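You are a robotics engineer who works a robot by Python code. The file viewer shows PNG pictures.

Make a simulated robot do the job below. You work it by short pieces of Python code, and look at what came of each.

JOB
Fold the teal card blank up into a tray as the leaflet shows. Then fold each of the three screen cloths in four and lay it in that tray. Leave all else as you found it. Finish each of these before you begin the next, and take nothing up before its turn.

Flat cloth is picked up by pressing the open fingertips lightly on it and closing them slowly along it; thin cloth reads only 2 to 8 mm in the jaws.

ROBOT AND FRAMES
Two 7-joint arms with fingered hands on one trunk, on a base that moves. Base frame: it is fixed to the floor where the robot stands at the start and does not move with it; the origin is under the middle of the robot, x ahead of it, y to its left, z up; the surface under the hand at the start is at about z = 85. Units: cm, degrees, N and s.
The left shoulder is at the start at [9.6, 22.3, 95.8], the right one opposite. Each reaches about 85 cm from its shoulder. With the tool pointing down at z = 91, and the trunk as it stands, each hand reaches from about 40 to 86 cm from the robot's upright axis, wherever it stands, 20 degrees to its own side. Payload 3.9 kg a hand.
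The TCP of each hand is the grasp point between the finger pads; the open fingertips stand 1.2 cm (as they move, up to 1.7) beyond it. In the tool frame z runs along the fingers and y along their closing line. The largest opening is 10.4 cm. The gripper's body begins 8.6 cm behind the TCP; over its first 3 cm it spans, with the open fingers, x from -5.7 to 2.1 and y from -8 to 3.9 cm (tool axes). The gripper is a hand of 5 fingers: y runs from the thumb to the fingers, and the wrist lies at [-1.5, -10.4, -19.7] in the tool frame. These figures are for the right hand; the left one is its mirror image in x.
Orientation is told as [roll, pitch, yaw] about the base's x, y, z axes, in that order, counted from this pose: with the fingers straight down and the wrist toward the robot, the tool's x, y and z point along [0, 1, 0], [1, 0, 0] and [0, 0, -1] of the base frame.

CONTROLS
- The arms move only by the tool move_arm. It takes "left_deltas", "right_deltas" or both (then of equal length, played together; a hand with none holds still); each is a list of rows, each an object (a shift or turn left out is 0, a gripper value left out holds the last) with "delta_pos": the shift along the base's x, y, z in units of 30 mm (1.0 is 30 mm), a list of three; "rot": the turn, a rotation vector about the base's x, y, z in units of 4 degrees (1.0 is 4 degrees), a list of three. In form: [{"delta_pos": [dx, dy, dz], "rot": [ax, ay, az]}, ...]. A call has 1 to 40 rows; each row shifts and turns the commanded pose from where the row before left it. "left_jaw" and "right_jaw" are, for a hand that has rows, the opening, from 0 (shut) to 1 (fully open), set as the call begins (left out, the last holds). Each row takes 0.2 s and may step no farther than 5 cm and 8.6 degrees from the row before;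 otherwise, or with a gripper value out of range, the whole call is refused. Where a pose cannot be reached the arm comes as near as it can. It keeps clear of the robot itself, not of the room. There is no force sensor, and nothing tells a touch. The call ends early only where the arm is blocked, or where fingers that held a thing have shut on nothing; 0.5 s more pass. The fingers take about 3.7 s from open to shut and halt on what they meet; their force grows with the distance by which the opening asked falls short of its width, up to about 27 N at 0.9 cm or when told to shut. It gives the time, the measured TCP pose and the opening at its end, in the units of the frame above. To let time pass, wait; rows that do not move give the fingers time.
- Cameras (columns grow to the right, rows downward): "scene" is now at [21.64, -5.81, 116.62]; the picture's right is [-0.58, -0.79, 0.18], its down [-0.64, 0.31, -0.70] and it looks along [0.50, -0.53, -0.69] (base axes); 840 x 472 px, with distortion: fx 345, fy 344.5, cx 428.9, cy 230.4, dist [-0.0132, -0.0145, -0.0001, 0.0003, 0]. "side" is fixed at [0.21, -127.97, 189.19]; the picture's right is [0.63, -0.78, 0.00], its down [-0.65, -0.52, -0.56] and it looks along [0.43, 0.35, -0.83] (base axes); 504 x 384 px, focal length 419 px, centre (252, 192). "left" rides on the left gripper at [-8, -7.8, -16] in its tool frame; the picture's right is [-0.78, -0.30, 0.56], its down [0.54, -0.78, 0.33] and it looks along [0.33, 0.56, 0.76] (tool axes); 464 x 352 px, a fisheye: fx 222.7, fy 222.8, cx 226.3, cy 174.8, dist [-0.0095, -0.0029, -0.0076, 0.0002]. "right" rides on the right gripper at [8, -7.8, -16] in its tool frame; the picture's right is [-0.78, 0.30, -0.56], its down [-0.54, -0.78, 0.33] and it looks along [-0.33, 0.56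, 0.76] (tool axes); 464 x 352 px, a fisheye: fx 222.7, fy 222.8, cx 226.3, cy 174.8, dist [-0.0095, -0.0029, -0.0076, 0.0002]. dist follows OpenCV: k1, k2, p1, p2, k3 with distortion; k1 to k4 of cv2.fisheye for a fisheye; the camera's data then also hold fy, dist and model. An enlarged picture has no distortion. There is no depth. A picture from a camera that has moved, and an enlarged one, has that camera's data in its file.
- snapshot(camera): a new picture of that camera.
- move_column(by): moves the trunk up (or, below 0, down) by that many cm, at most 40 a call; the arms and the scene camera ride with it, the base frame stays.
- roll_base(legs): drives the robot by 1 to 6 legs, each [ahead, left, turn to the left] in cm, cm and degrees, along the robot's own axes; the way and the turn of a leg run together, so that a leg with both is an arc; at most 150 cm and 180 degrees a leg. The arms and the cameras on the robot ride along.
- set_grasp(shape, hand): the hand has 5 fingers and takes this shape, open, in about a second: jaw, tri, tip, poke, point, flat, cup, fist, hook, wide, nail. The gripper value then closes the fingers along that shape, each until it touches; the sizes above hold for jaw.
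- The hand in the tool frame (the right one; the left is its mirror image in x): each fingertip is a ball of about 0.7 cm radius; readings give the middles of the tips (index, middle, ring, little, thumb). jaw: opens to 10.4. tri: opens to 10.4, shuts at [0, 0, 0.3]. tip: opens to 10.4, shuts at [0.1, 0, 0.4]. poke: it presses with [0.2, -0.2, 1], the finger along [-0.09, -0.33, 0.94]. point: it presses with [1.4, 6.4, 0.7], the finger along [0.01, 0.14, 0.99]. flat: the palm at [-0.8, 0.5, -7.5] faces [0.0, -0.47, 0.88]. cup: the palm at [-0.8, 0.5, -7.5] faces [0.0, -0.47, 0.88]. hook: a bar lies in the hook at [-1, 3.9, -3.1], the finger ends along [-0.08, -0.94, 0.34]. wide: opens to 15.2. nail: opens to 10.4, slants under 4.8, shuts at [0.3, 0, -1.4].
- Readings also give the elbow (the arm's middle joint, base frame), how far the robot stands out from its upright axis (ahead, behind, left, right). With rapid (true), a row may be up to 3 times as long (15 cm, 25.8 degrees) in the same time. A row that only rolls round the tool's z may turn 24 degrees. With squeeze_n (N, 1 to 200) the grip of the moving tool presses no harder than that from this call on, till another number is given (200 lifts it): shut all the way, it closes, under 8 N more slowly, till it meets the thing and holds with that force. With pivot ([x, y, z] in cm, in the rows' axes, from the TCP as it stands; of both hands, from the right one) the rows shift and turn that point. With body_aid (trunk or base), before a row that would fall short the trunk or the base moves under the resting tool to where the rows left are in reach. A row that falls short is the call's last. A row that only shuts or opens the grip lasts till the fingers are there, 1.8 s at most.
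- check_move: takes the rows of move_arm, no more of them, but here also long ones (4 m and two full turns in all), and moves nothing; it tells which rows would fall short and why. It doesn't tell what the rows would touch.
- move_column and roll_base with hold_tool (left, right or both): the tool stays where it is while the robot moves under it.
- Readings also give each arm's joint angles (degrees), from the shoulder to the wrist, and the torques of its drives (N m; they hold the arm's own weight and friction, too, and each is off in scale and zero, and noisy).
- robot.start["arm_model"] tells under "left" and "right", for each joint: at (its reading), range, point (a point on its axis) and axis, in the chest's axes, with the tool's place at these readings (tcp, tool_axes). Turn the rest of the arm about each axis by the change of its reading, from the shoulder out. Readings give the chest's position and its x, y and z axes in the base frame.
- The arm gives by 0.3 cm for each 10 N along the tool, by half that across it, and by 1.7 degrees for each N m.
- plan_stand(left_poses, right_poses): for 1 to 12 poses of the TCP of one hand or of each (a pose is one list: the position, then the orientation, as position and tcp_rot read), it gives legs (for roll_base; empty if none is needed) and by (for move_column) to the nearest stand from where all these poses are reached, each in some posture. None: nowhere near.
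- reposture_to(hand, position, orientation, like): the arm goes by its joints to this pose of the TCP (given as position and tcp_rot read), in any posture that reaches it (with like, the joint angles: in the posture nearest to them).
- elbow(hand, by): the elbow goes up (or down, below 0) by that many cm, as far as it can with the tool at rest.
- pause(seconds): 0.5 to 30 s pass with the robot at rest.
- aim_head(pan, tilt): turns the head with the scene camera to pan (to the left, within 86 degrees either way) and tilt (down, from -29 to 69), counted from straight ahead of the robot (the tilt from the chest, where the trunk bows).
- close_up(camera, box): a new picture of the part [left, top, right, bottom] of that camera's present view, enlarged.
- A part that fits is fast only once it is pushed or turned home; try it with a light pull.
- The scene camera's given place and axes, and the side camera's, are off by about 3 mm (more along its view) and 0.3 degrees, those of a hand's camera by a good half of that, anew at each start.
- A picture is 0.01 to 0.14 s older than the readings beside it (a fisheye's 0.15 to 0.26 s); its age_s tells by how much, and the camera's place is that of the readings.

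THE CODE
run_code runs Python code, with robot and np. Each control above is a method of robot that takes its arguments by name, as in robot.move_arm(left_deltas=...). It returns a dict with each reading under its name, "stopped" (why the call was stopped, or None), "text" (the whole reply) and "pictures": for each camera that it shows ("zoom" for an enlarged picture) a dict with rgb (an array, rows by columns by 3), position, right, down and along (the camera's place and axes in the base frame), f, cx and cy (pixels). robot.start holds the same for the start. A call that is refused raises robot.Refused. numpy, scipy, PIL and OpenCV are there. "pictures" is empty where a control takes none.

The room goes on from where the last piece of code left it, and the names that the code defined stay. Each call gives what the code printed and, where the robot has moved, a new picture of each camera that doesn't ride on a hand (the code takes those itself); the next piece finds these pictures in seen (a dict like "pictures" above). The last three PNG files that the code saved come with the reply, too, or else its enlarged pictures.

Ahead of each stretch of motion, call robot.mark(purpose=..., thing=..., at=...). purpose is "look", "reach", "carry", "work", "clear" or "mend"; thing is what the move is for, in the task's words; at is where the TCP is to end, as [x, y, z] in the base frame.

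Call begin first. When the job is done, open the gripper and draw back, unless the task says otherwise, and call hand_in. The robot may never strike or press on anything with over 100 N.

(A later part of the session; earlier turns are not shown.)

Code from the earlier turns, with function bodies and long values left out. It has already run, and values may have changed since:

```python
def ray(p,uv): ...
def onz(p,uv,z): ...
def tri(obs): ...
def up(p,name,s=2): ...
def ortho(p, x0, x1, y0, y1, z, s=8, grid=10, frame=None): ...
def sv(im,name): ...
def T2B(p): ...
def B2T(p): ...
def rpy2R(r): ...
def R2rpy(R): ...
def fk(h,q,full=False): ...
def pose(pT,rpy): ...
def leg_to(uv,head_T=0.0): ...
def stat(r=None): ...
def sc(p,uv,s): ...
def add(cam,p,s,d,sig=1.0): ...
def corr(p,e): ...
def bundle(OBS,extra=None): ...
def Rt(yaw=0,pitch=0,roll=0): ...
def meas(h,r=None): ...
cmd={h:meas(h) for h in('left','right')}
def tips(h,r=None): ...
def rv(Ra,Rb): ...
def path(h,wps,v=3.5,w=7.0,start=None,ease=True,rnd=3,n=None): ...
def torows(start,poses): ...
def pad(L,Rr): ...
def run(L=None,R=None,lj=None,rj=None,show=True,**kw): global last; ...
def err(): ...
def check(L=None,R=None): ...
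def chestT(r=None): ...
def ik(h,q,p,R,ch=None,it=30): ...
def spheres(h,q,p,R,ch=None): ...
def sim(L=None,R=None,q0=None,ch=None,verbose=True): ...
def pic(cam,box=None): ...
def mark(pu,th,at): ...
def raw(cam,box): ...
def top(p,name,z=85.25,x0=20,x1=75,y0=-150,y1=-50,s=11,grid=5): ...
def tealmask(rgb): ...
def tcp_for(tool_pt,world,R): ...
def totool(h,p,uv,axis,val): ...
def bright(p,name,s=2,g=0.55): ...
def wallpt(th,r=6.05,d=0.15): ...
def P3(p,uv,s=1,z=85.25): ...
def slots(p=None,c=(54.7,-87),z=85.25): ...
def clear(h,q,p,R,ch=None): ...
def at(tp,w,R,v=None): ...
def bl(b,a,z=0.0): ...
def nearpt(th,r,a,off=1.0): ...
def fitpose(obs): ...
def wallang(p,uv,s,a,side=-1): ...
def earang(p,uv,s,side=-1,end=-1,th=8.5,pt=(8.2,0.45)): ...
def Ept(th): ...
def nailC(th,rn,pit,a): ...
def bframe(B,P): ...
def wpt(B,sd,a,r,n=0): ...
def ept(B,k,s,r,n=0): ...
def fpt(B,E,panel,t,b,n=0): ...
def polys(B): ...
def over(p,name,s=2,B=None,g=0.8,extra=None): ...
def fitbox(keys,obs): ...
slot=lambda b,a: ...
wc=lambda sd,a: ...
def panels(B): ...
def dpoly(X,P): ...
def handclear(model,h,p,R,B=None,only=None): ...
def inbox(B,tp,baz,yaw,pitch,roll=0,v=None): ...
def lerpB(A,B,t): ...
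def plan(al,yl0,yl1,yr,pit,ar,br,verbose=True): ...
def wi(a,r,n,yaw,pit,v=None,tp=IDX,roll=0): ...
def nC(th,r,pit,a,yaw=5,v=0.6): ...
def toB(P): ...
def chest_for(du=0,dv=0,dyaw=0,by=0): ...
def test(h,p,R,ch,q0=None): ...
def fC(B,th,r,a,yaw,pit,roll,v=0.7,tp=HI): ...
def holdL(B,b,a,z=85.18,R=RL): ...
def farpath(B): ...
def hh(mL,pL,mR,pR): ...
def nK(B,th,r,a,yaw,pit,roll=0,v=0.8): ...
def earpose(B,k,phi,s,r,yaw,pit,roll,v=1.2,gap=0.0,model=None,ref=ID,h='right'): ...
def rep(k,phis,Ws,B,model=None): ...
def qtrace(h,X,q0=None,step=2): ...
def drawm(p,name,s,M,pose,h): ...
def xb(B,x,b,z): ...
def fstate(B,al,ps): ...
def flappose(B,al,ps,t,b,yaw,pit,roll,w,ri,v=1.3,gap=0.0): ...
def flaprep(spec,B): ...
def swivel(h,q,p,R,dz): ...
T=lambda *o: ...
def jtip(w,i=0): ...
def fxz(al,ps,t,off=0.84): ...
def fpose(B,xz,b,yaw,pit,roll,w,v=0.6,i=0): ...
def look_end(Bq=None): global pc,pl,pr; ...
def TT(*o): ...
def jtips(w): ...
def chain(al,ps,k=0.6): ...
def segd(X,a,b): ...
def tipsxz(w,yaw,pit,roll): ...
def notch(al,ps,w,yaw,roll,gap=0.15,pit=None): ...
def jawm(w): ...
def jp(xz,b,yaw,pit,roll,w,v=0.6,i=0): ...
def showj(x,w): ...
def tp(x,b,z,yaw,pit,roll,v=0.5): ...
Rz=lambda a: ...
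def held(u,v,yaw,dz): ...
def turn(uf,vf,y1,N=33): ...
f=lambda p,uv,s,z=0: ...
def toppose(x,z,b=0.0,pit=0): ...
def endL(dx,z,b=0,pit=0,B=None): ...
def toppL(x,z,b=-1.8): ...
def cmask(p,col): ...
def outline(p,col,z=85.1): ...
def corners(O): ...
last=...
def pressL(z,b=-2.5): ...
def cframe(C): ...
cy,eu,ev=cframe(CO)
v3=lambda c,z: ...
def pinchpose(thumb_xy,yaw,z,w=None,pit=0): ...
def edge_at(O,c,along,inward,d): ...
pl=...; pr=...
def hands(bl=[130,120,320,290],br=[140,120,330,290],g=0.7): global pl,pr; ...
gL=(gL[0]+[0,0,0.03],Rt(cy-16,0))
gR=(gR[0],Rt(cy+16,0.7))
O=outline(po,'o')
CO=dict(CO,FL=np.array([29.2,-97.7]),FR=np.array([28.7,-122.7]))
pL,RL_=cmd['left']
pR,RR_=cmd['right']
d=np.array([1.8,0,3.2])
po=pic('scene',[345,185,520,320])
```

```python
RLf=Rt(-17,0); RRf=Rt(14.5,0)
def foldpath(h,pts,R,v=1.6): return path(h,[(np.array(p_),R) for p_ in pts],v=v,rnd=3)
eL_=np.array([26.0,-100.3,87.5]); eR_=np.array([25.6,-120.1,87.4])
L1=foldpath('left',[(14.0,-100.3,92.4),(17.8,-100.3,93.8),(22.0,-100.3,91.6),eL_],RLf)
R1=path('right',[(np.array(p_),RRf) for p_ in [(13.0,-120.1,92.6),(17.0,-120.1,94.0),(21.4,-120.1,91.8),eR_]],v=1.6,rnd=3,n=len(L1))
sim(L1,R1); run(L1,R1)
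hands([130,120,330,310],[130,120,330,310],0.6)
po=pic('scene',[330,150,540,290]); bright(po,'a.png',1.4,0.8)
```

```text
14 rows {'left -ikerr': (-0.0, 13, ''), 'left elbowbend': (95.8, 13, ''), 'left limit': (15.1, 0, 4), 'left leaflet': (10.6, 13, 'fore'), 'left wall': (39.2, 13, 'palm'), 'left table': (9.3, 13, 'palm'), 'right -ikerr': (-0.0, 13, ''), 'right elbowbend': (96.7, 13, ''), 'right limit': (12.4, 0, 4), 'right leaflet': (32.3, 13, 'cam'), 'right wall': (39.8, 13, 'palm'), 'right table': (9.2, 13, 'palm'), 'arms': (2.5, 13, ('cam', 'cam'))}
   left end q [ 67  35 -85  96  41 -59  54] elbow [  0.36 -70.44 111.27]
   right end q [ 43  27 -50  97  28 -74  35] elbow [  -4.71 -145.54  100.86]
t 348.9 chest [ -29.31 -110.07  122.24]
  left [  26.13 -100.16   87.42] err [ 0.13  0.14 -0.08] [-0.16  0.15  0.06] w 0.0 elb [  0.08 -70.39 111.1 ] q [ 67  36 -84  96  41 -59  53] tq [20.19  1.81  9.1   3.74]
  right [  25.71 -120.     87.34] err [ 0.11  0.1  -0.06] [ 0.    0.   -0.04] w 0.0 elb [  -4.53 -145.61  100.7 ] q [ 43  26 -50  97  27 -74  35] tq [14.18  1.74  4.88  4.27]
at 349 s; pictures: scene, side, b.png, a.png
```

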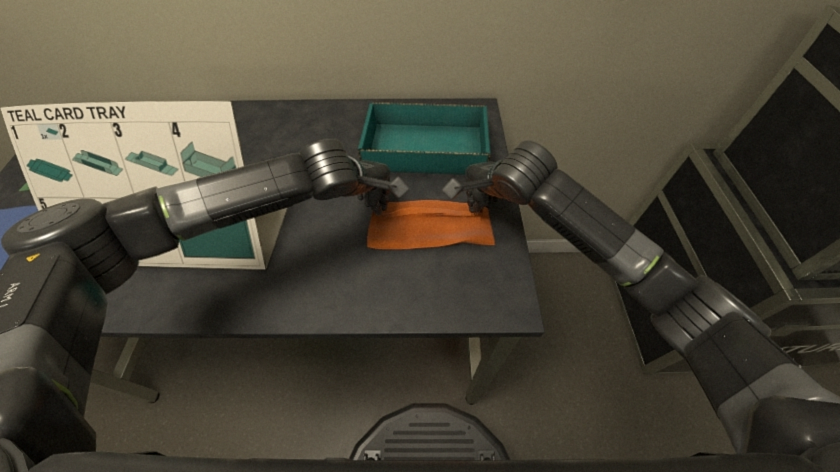

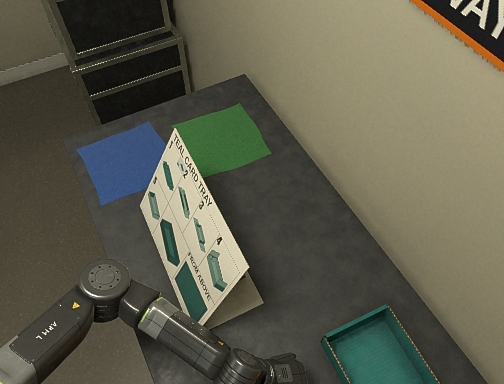

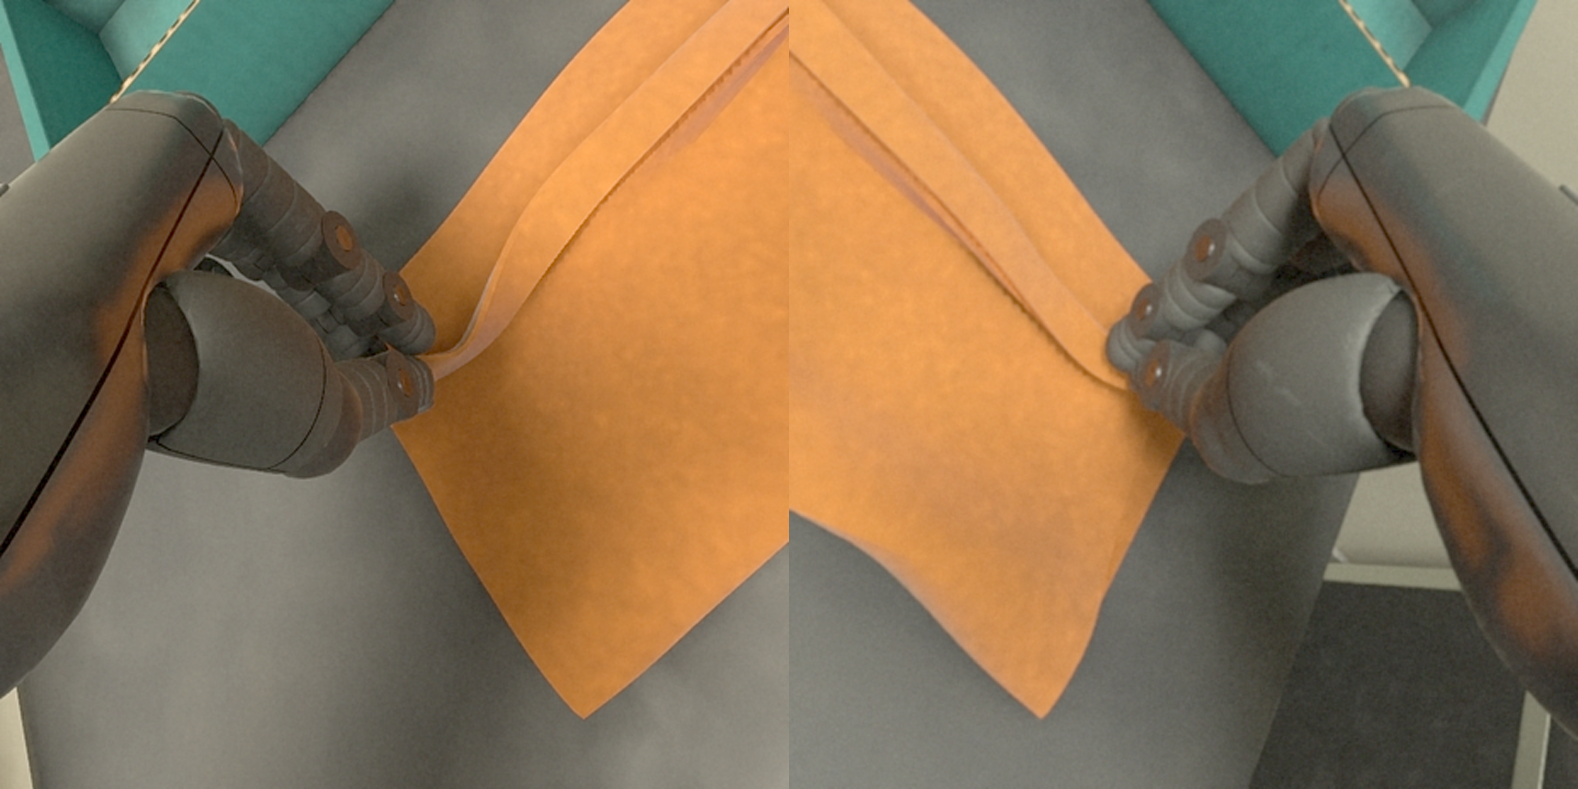

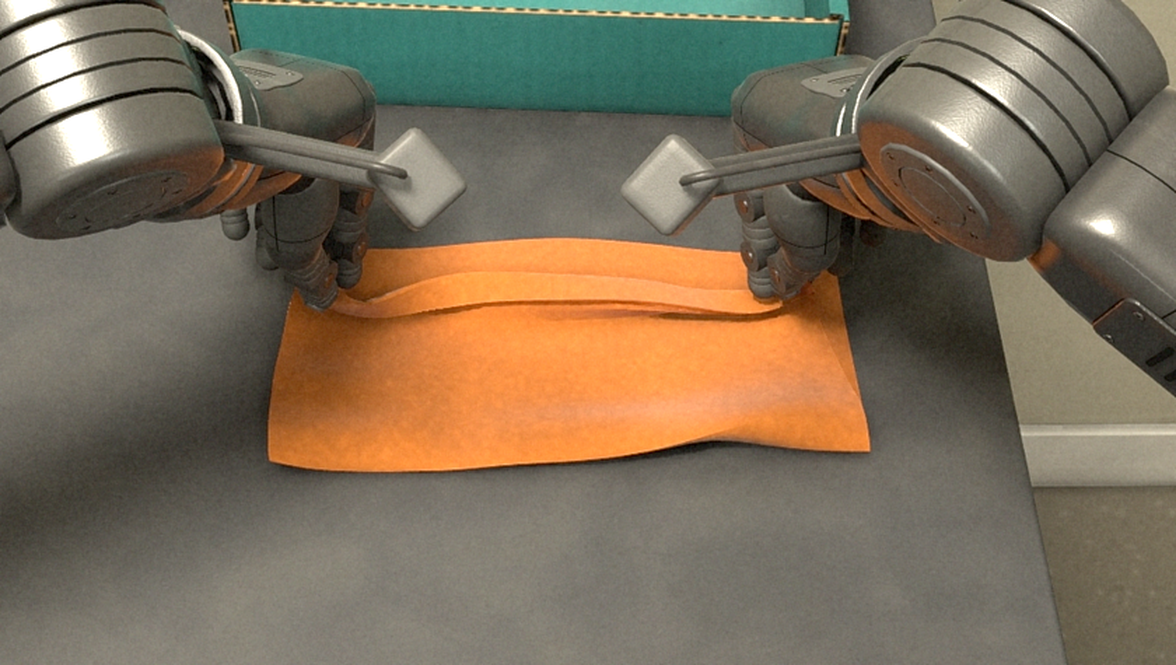

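```python
def TW(*o):
    X,r=tri([sc(p,uv,s) for p,uv,s in o]); return np.round(B2T(X),2),np.round(r,2)
print('fold L',TW((po,(269,461),1.4),(pl,(584,717),1.7)),'fold R',TW((po,(870,451),1.4),(pr,(1042-789,717),1.7)))
top(po,'a.png',85.6,10,36,-127,-94,32)
hands([205,170,300,265],[160,170,255,265],0.6)
```

```text
fold L (array([ 17.1 , -98.1 ,  85.78]), array([0.05, 0.05])) fold R (array([  17.76, -123.28,   85.26]), array([0.01, 0.01]))
at 349 s; pictures: a.png, b.png
```

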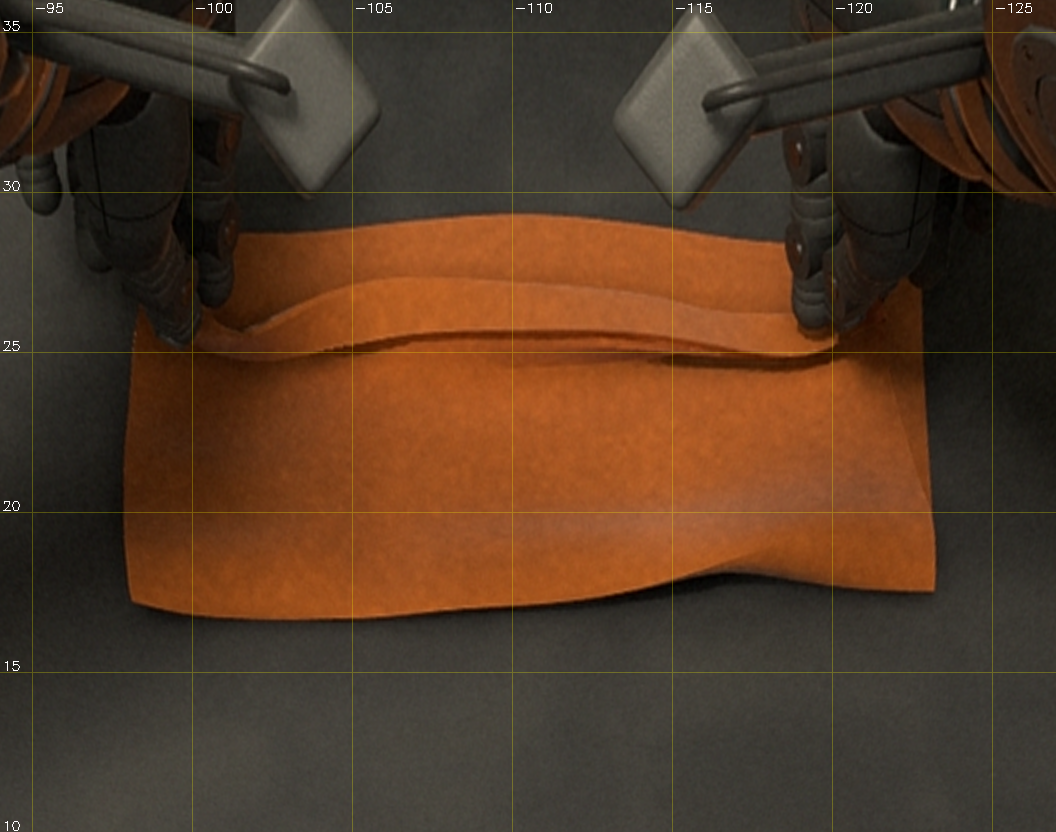

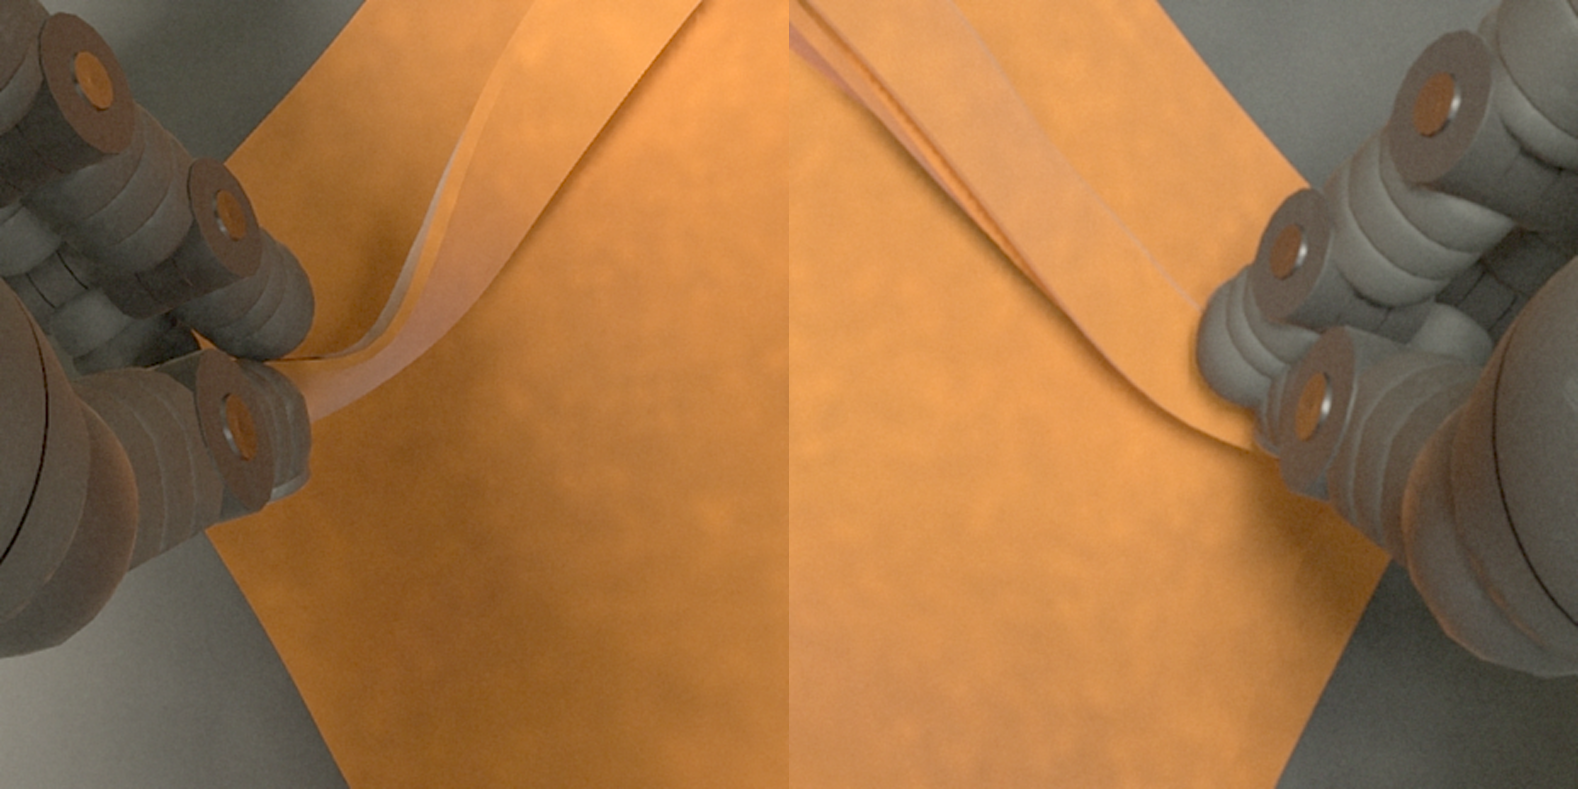

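```python
pL,RL_=cmd['left']; pR,RR_=cmd['right']
mark('clear','orange screen cloth',pR+[1,0,6])
d=np.array([1.2,0,5.5])
run([cmd['left']]*3+path('left',[(pL+[0.5,0,1.0],RL_,0.7),(pL+d,RL_,1.8)],rnd=2),[cmd['right']]*3+path('right',[(pR+[0.5,0,1.0],RR_,0.7),(pR+d,RR_,1.8)],rnd=2),lj=0.3,rj=0.3)
hands([130,120,330,310],[130,120,330,310],0.6)
po=pic('scene',[340,170,520,270]); bright(po,'a.png',1.4,0.8)
```

```text
t 352.0 chest [ -29.28 -110.08  122.29]
  left [  27.35 -100.12   92.91] err [ 0.15  0.18 -0.09] [-0.16  0.15  0.06] w 3.04 elb [  1.02 -70.32 113.9 ] q [ 72  36 -82  97  48 -63  50] tq [20.03  1.54  9.57  3.75]
  right [  26.93 -120.     92.86] err [ 0.13  0.1  -0.04] [ 0.    0.   -0.04] w 3.08 elb [  -2.44 -145.15  102.89] q [ 48  25 -48  98  32 -80  34] tq [15.06  0.74  4.95  3.81]
at 352 s; pictures: scene, side, b.png, a.png
```

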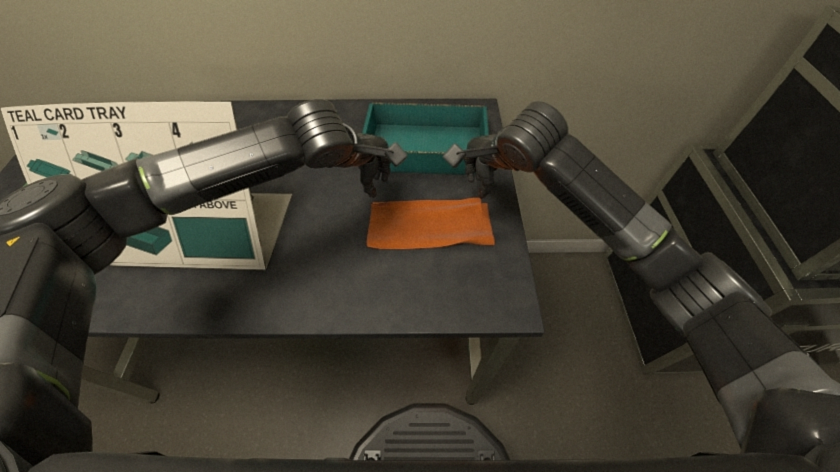

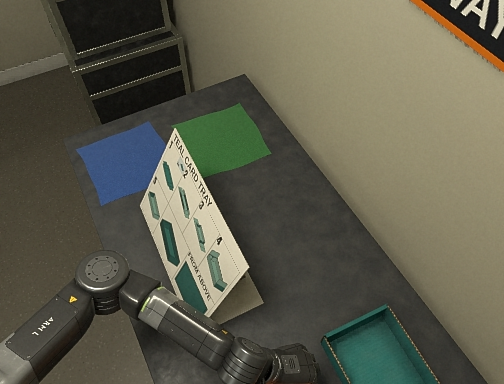

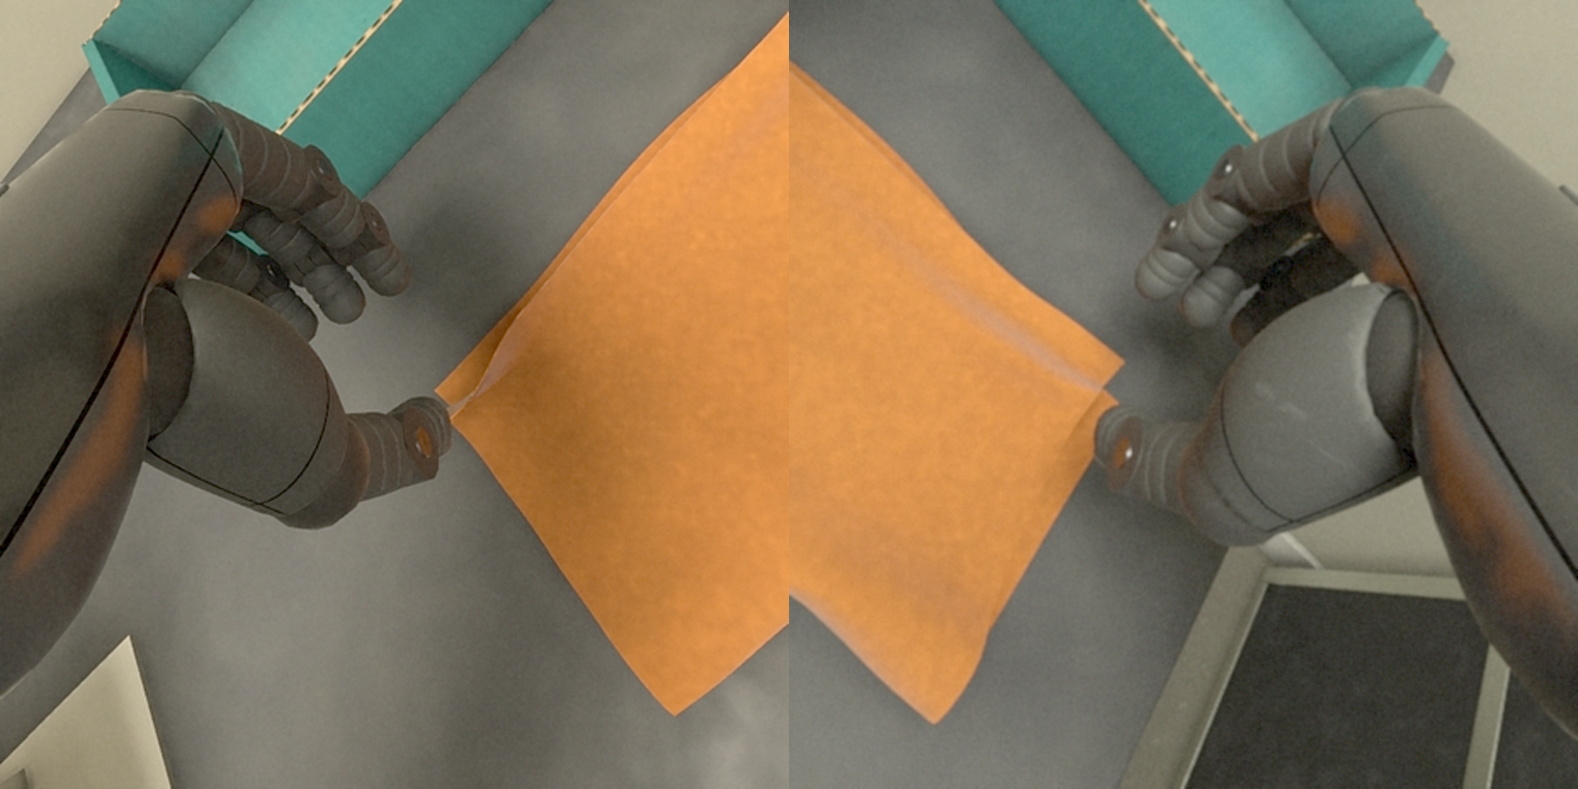

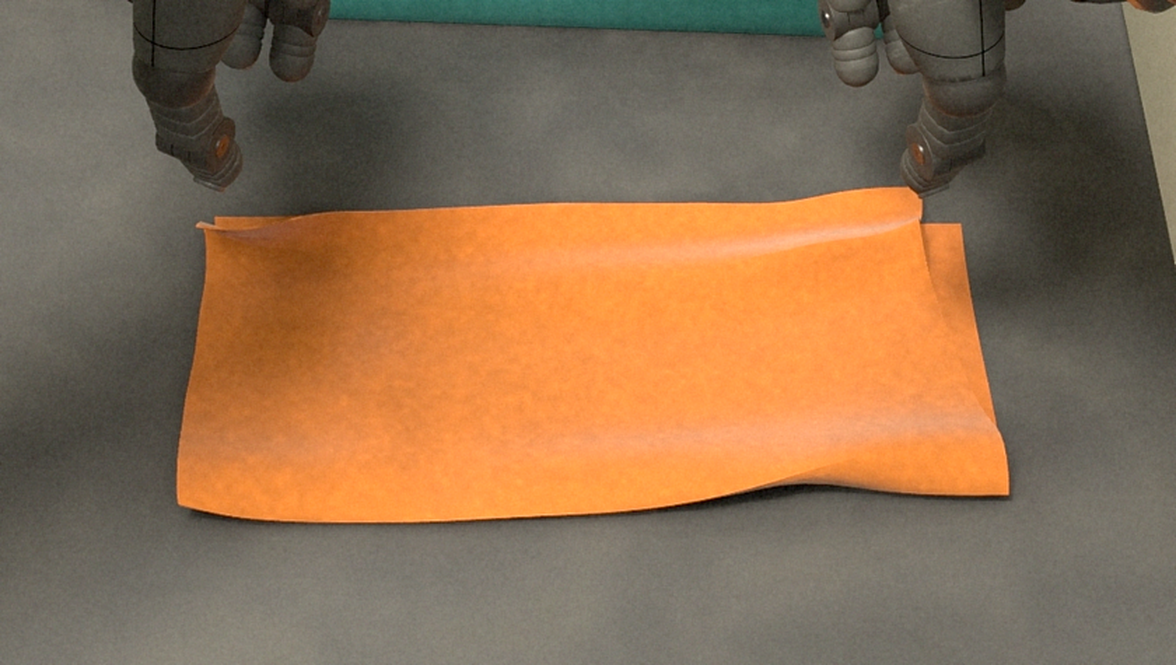

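```python
O=outline(po,'o',85.3); C2=corners(O); print(C2); top(po,'a.png',85.3,10,36,-127,-94,32)
print('top layer right edge',P3(po,(945,310),1.4,85.5),P3(po,(975,380),1.4,85.6))
um=23.4; m=np.abs(O[:,0]-um)<0.6; vR=O[m,1].min(); vL=O[m,1].max(); print(vR,vL)
eR=np.array([um-0.2,vR+0.35]); WOP=4.4
gR=pinchpose(eR,88,87.8,w=WOP,pit=0.7); print(gR[0])
R1=path('right',[(np.array([24.5,-120.2,93.]),Rt(55)),(gR[0]+[0,0,2.0],gR[1]),(gR[0],gR[1],1.0)],v=2,w=7.5,rnd=2)
L1=path('left',[(np.array([27,-98.,103]),Rt(-17,5)),(np.array([25,-84.,120]),Rt(-15,15))],v=3.4,rnd=3)
sim(L1,R1); Lp,Rp,n=pad(L1,R1); t=robot.check_move(left_deltas=torows(cmd['left'],Lp),right_deltas=torows(cmd['right'],Rp))['text']; print(n,t[:200])
if t.startswith('every'):
    mark('reach','orange screen cloth (end of the folded strip)',gR[0]-[0,0,1.6])
    run(L1,R1,rj=WOP/10.4)
    print(last['right_fingertips']); print(tips('right'))
    pr=pic('right',[110,110,330,310]); bright(pr,'c.png',1.8,0.8)
```

```text
{'NL': array([ 17.6, -98. ]), 'NR': array([  17.8, -123.2]), 'FL': array([ 28.7, -97.5]), 'FR': array([  30.3, -121.3])}
top layer right edge [  24.82 -121.96   85.5 ] [  21.95 -122.6    85.6 ]
-123.0394797058611 -97.85133263869135
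[  23.3  -119.72   87.8 ]
13 rows {'left -ikerr': (-0.0, 12, ''), 'left elbowbend': (98.2, 0, ''), 'left limit': (33.0, 8, 4), 'left leaflet': (9.7, 6, 'palm'), 'left wall': (38.2, 0, 'palm'), 'left table': (15.9, 0, 'palm'), 'right -ikerr': (-0.0, 12, ''), 'right elbowbend': (76.0, 12, ''), 'right limit': (36.4, 0, 6), 'right leaflet': (33.5, 0, 'cam'), 'right wall': (38.6, 0, 'palm'), 'right table': (9.6, 12, 'palm'), 'arms': (3.5, 0, ('cam', 'cam'))}
   left end q [ 92  63 -65 110  72 -70  33] elbow [ -8.74 -59.24 123.49]
   right end q [ 52  27 -51  76  83 -75 -56] elbow [  -1.48 -145.94  104.68]
13 every row is in reach
left fingertips at the last pose, as now bent (base frame): [[24.0, -111.2, 120.1], [25.1, -109.9, 120.1], [26.0, -108.5, 120.5], [26.8, -107.3, 121.7], [20.9, -108.0, 119.0]]
ri
t 355.7 chest [ -29.32 -109.99  122.2 ]
  left [ 25.16 -83.86 119.82] err [ 0.16  0.14 -0.18] [ 0.    0.   -0.24] w 3.04 elb [ -9.06 -59.39 123.5 ] q [ 92  63 -65 109  72 -70  32] tq [15.12 -0.17  9.14  1.14]
  right [  23.44 -119.67   87.78] err [ 0.13  0.04 -0.02] [-0.1   0.    0.16] w 4.32 elb [  -1.53 -145.75  104.3 ] q [ 52  27 -49  76  82 -76 -56] tq [15.61  1.63  5.06  4.06]
[[0.61, 2.86, 0.46], [-1.05, 2.87, 0.42], [-2.8, 3.0, 0.0], [-4.23, 3.1, -1.18], [0.0, -3.01, 0.32]]
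[[  22.92 -116.79   87.35]
 [  24.58 -116.83   87.39]
 [  26.33 -116.76   87.81]
 [  27.76 -116.72   88.99]
 [  23.34 -122.68   87.43]]
at 356 s; pictures: scene, side, a.png, c.png
```

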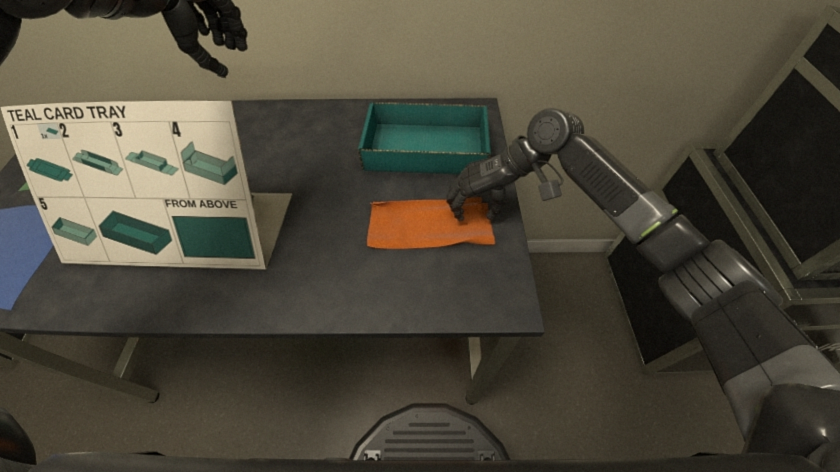

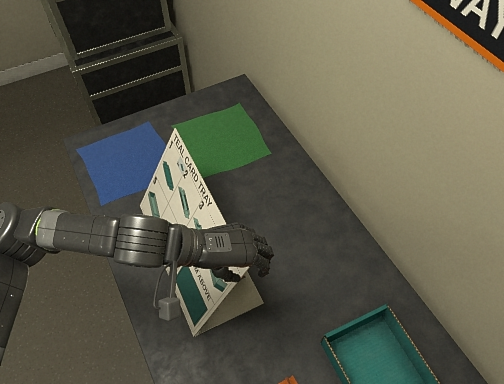

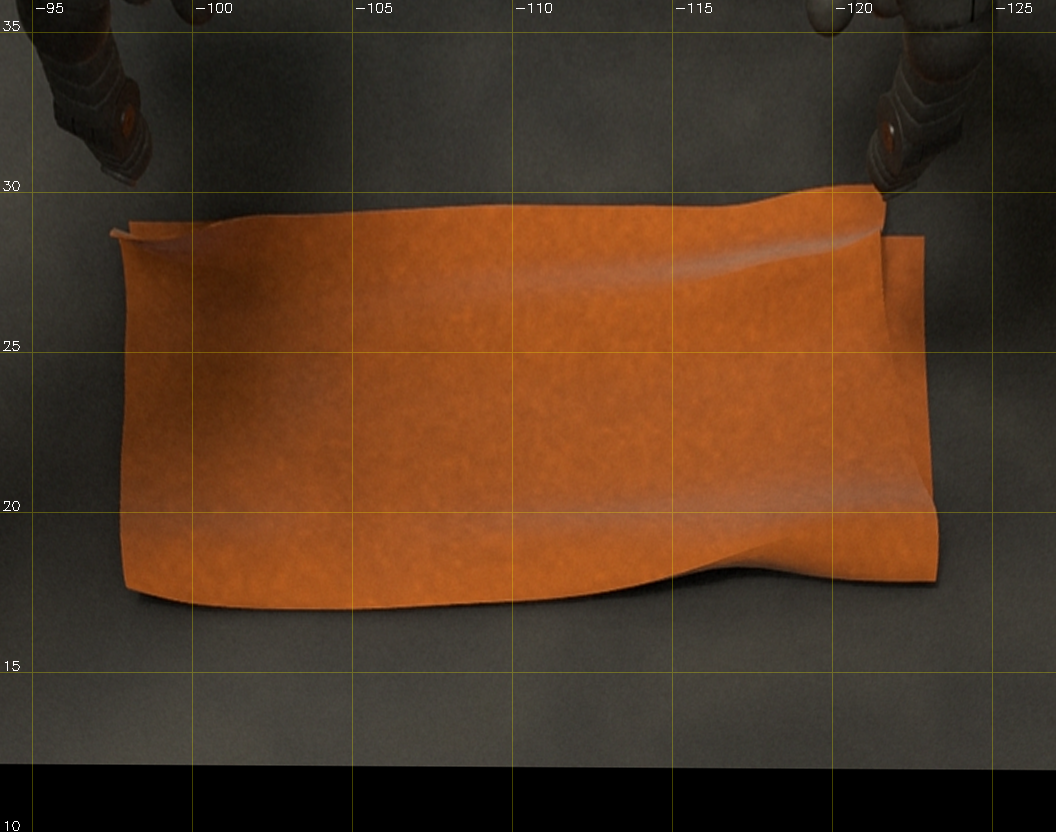

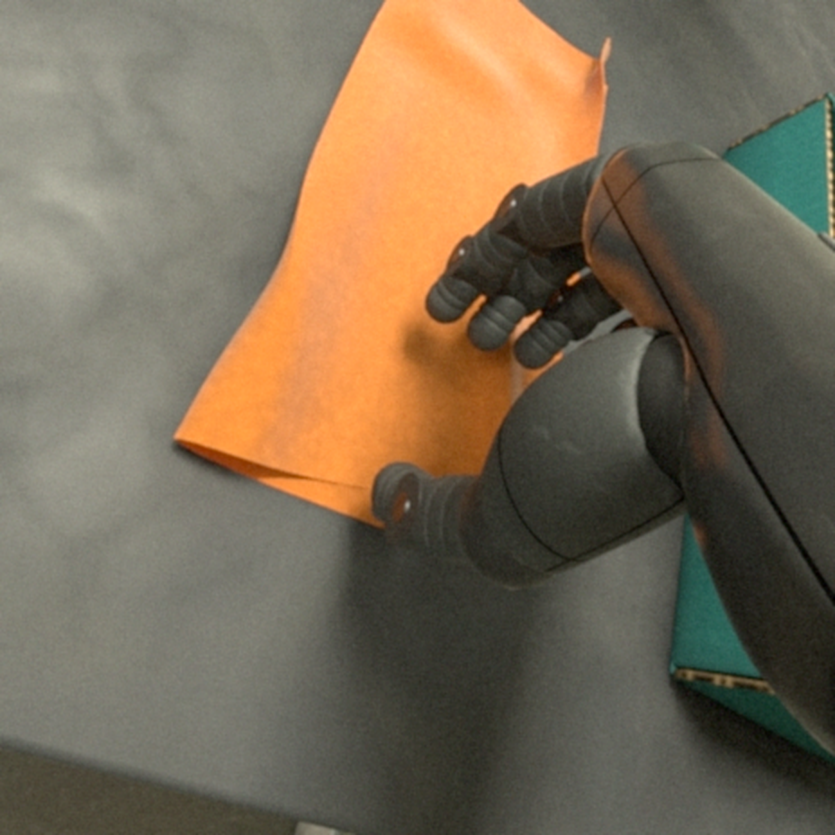

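```python
gR=(np.array([gR[0][0],gR[0][1],86.05]),gR[1])
run(None,path('right',[gR+(0.55,)],rnd=2))
mark('work','orange screen cloth (second fold)',[23.3,-101,88])
run(None,[gR]*11,rj=0,squeeze_n=7)
print(last['right_fingertips'])
pr=pic('right',[130,150,290,290]); bright(pr,'c.png',1.8,0.8)
po=pic('scene',[350,170,520,270]); bright(po,'a.png',1.4,0.8)
```

```text
t 356.9 chest [ -29.32 -109.98  122.21]
  left [ 25.15 -83.86 119.81] err [ 0.15  0.14 -0.19] [-0.09  0.03 -0.27] w 3.04 elb [ -9.06 -59.39 123.5 ] q [ 92  63 -65 109  72 -70  32] tq [15.9   0.69  9.27  0.49]
  right [  23.44 -119.65   86.22] err [0.14 0.07 0.17] [-0.1  -0.1   0.16] w 4.33 elb [  -1.74 -145.51  103.8 ] q [ 50  26 -50  74  82 -75 -58] tq [14.94  1.07  4.27  3.23]
t 361.1 chest [ -29.38 -109.96  122.14]
  left [ 25.14 -83.84 119.81] err [ 0.14  0.16 -0.19] [-0.09  0.03 -0.27] w 3.04 elb [ -8.93 -59.45 123.4 ] q [ 92  63 -65 109  73 -70  32] tq [15.64  0.75  8.87  0.82]
  right [  23.43 -119.53   86.3 ] err [0.13 0.18 0.25] [-0.1  -0.1   0.16] w 0.0 elb [  -1.57 -145.65  104.1 ] q [ 51  26 -51  74  83 -74 -58] tq [13.25  2.2   3.42  2.37]
[[0.71, 0.31, 0.36], [-1.16, 0.33, 0.49], [-2.73, 0.02, 0.07], [-4.29, 0.22, -1.21], [0.08, -1.06, 0.43]]
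at 361 s; pictures: scene, side, c.png, a.png
```

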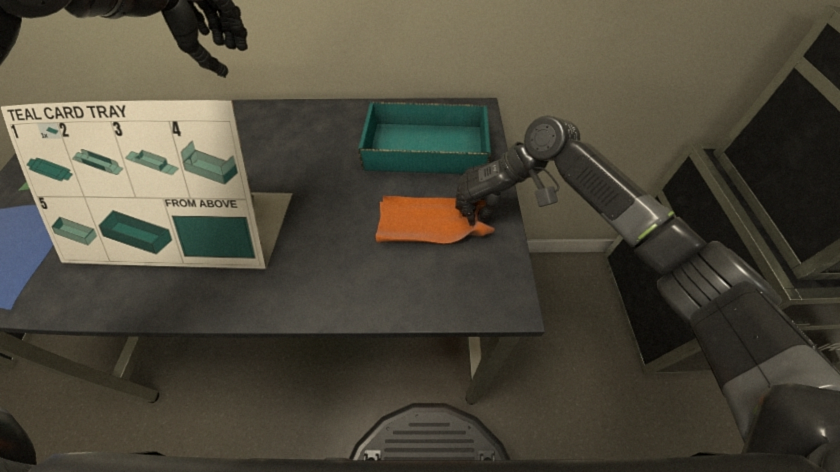

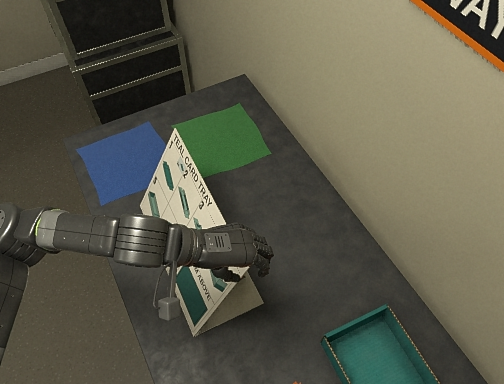

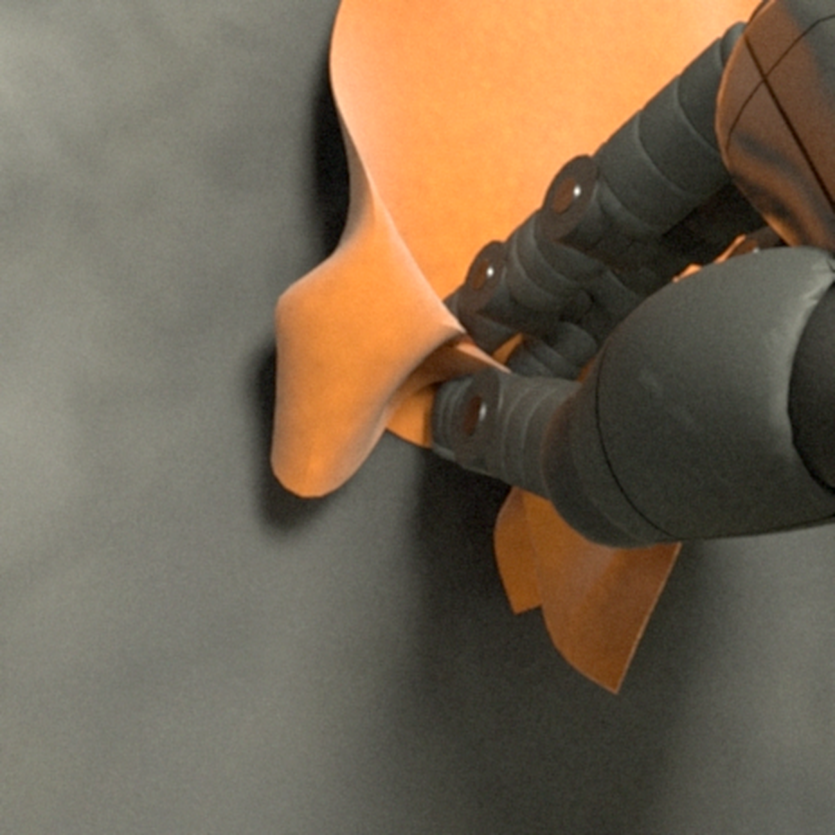

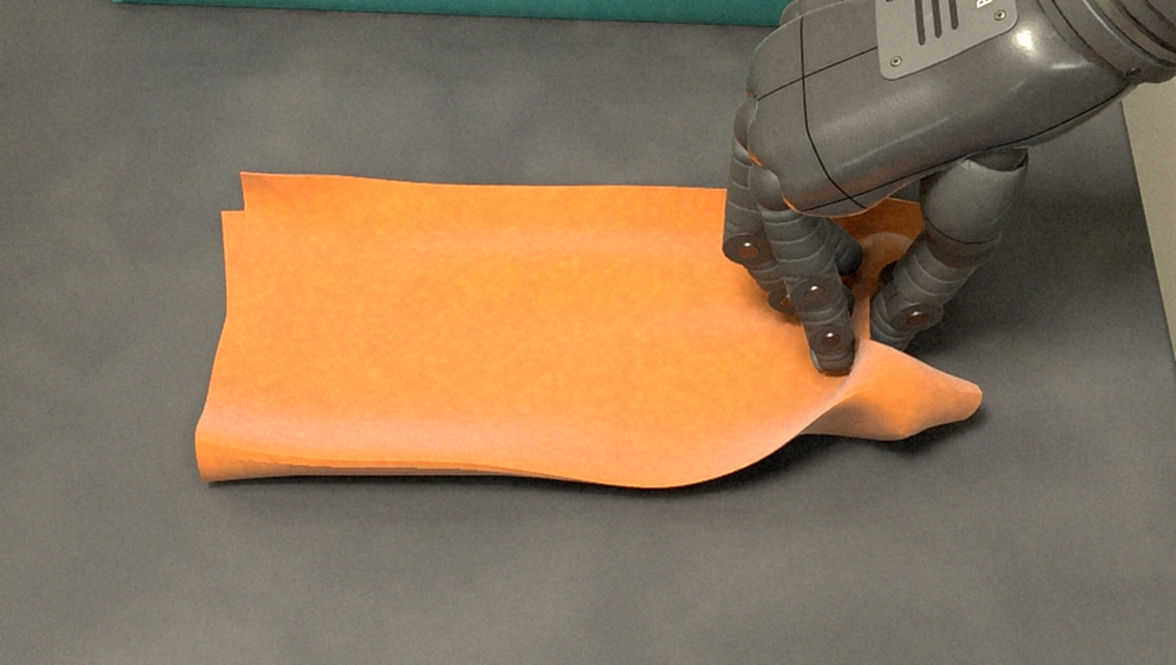

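```python
pR,RR_=cmd['right']
run(None,[cmd['right']]+path('right',[(pR+[0,1.8,4.0],RR_,1.0)],rnd=2),rj=0,squeeze_n=12)
print(last['right_fingertips'])
pr=pic('right',[110,130,310,310]); bright(pr,'c.png',1.8,0.8)
po=pic('scene',[350,160,520,260]); bright(po,'a.png',1.4,0.8)
```

```text
t 363.6 chest [ -29.3  -109.98  122.14]
  left [ 25.13 -83.86 119.84] err [ 0.13  0.14 -0.16] [-0.09  0.03 -0.27] w 3.04 elb [ -8.97 -59.36 123.4 ] q [ 92  63 -65 109  73 -70  32] tq [15.6   0.43  9.65  0.63]
  right [  23.43 -117.83   89.97] err [ 0.13  0.09 -0.08] [-0.1   0.    0.16] w 0.0 elb [  -0.56 -145.22  105.2 ] q [ 54  26 -51  78  82 -77 -52] tq [15.86  0.78  5.14  3.43]
[[0.77, 0.17, 0.33], [-1.16, 0.33, 0.49], [-2.73, 0.02, 0.07], [-4.29, 0.22, -1.21], [0.0, -1.15, 0.39]]
at 364 s; pictures: scene, side, c.png, a.png
```

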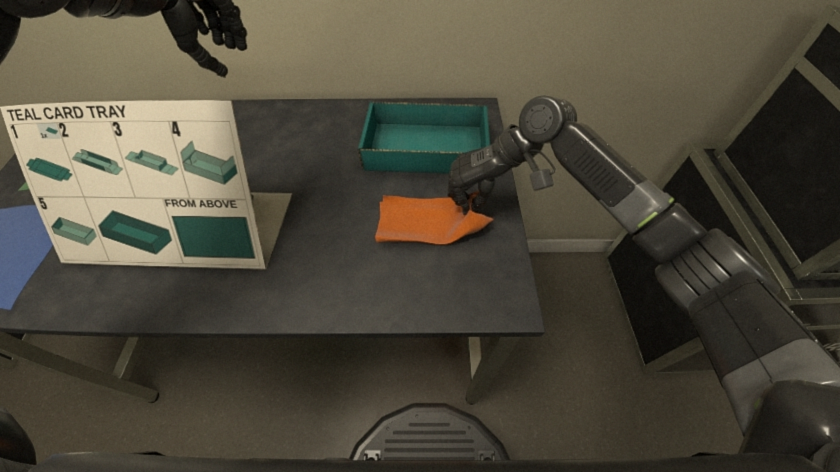

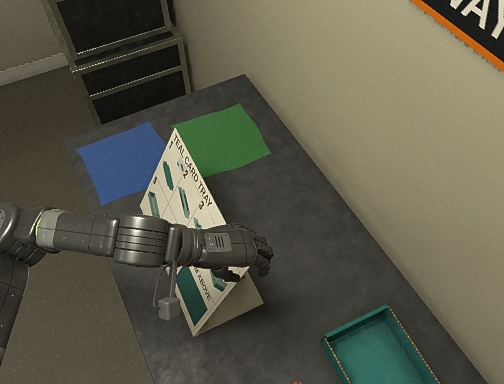

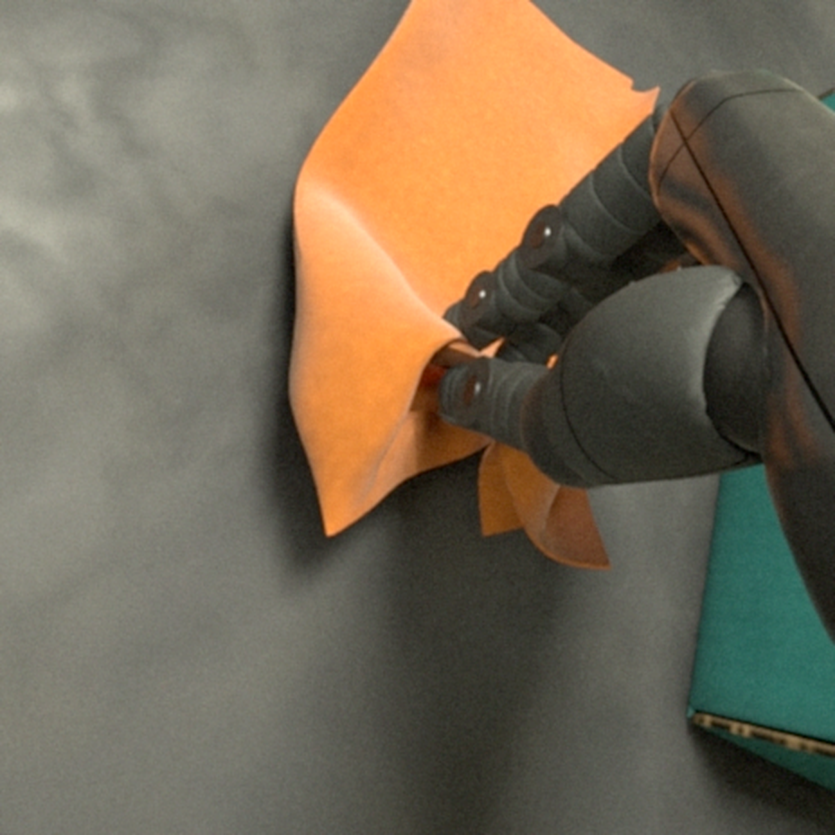

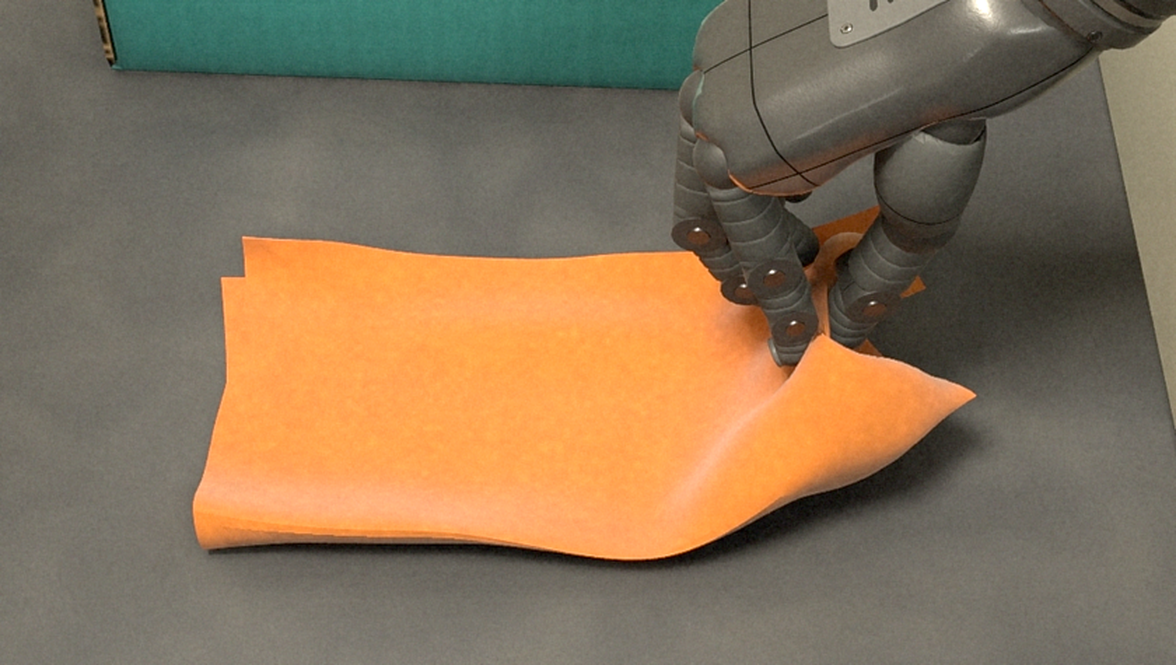

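```python
print('bottom far',TW((po,(926,292),1.4),(pr,(484,533),1.8)))
print('near fold corner',TW((po,(975,396),1.4),(pr,(330,535),1.8)))
print('left end top far',TW((po,(243,237),1.4),(pr,(659,88),1.8)),'bottom far',TW((po,(221,277),1.4),(pr,(632,78),1.8)), P3(po,(209,549),1.4,85.1),P3(po,(192,500),1.4,86.2))
print('bottom mid edge',TW((po,(868,342),1.4),(pr,(490,445),1.8)))
```

```text
bottom far (array([  25.38, -121.75,   88.81]), array([0.03, 0.03]))
near fold corner (array([  21.85, -123.  ,   88.09]), array([0.03, 0.03]))
left end top far (array([  29.89, -100.23,   86.25]), array([0.05, 0.05])) bottom far (array([ 29.09, -99.45,  85.13]), array([0.08, 0.08])) [ 18.48 -99.91  85.1 ] [ 19.52 -99.44  86.2 ]
bottom mid edge (array([  24.55, -119.78,   88.26]), array([0.6, 0.6]))
at 364 s; pictures: none, as the robot has not moved
```

```python
RR_=Rt(90,0)
R1=path('right',[(np.array([23.6,-114.5,93.2]),RR_),(np.array([23.8,-110.8,94.4]),RR_),(np.array([24.0,-107.0,93.0]),RR_)],v=1.5,rnd=2)
run(None,R1)
pr=pic('right',[90,110,330,330]); bright(pr,'c.png',1.8,0.8)
po=pic('scene',[340,150,520,260]); bright(po,'a.png',1.4,0.8)
```

```text
t 366.1 chest [ -29.29 -109.91  122.14]
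  left [ 25.14 -83.86 119.84] err [ 0.14  0.14 -0.16] [-0.09  0.03 -0.27] w 3.04 elb [ -8.93 -59.45 123.5 ] q [ 92  63 -65 109  72 -70  32] tq [16.03  0.14  9.23  0.76]
  right [  24.07 -106.93   92.9 ] err [ 0.07  0.07 -0.1 ] [-0.1  -0.2   0.26] w 0.0 elb [   3.11 -137.25  107.  ] q [ 61  11 -54  70  78 -77 -46] tq [16.89 -0.5   4.92  4.02]
at 366 s; pictures: scene, side, c.png, a.png
```

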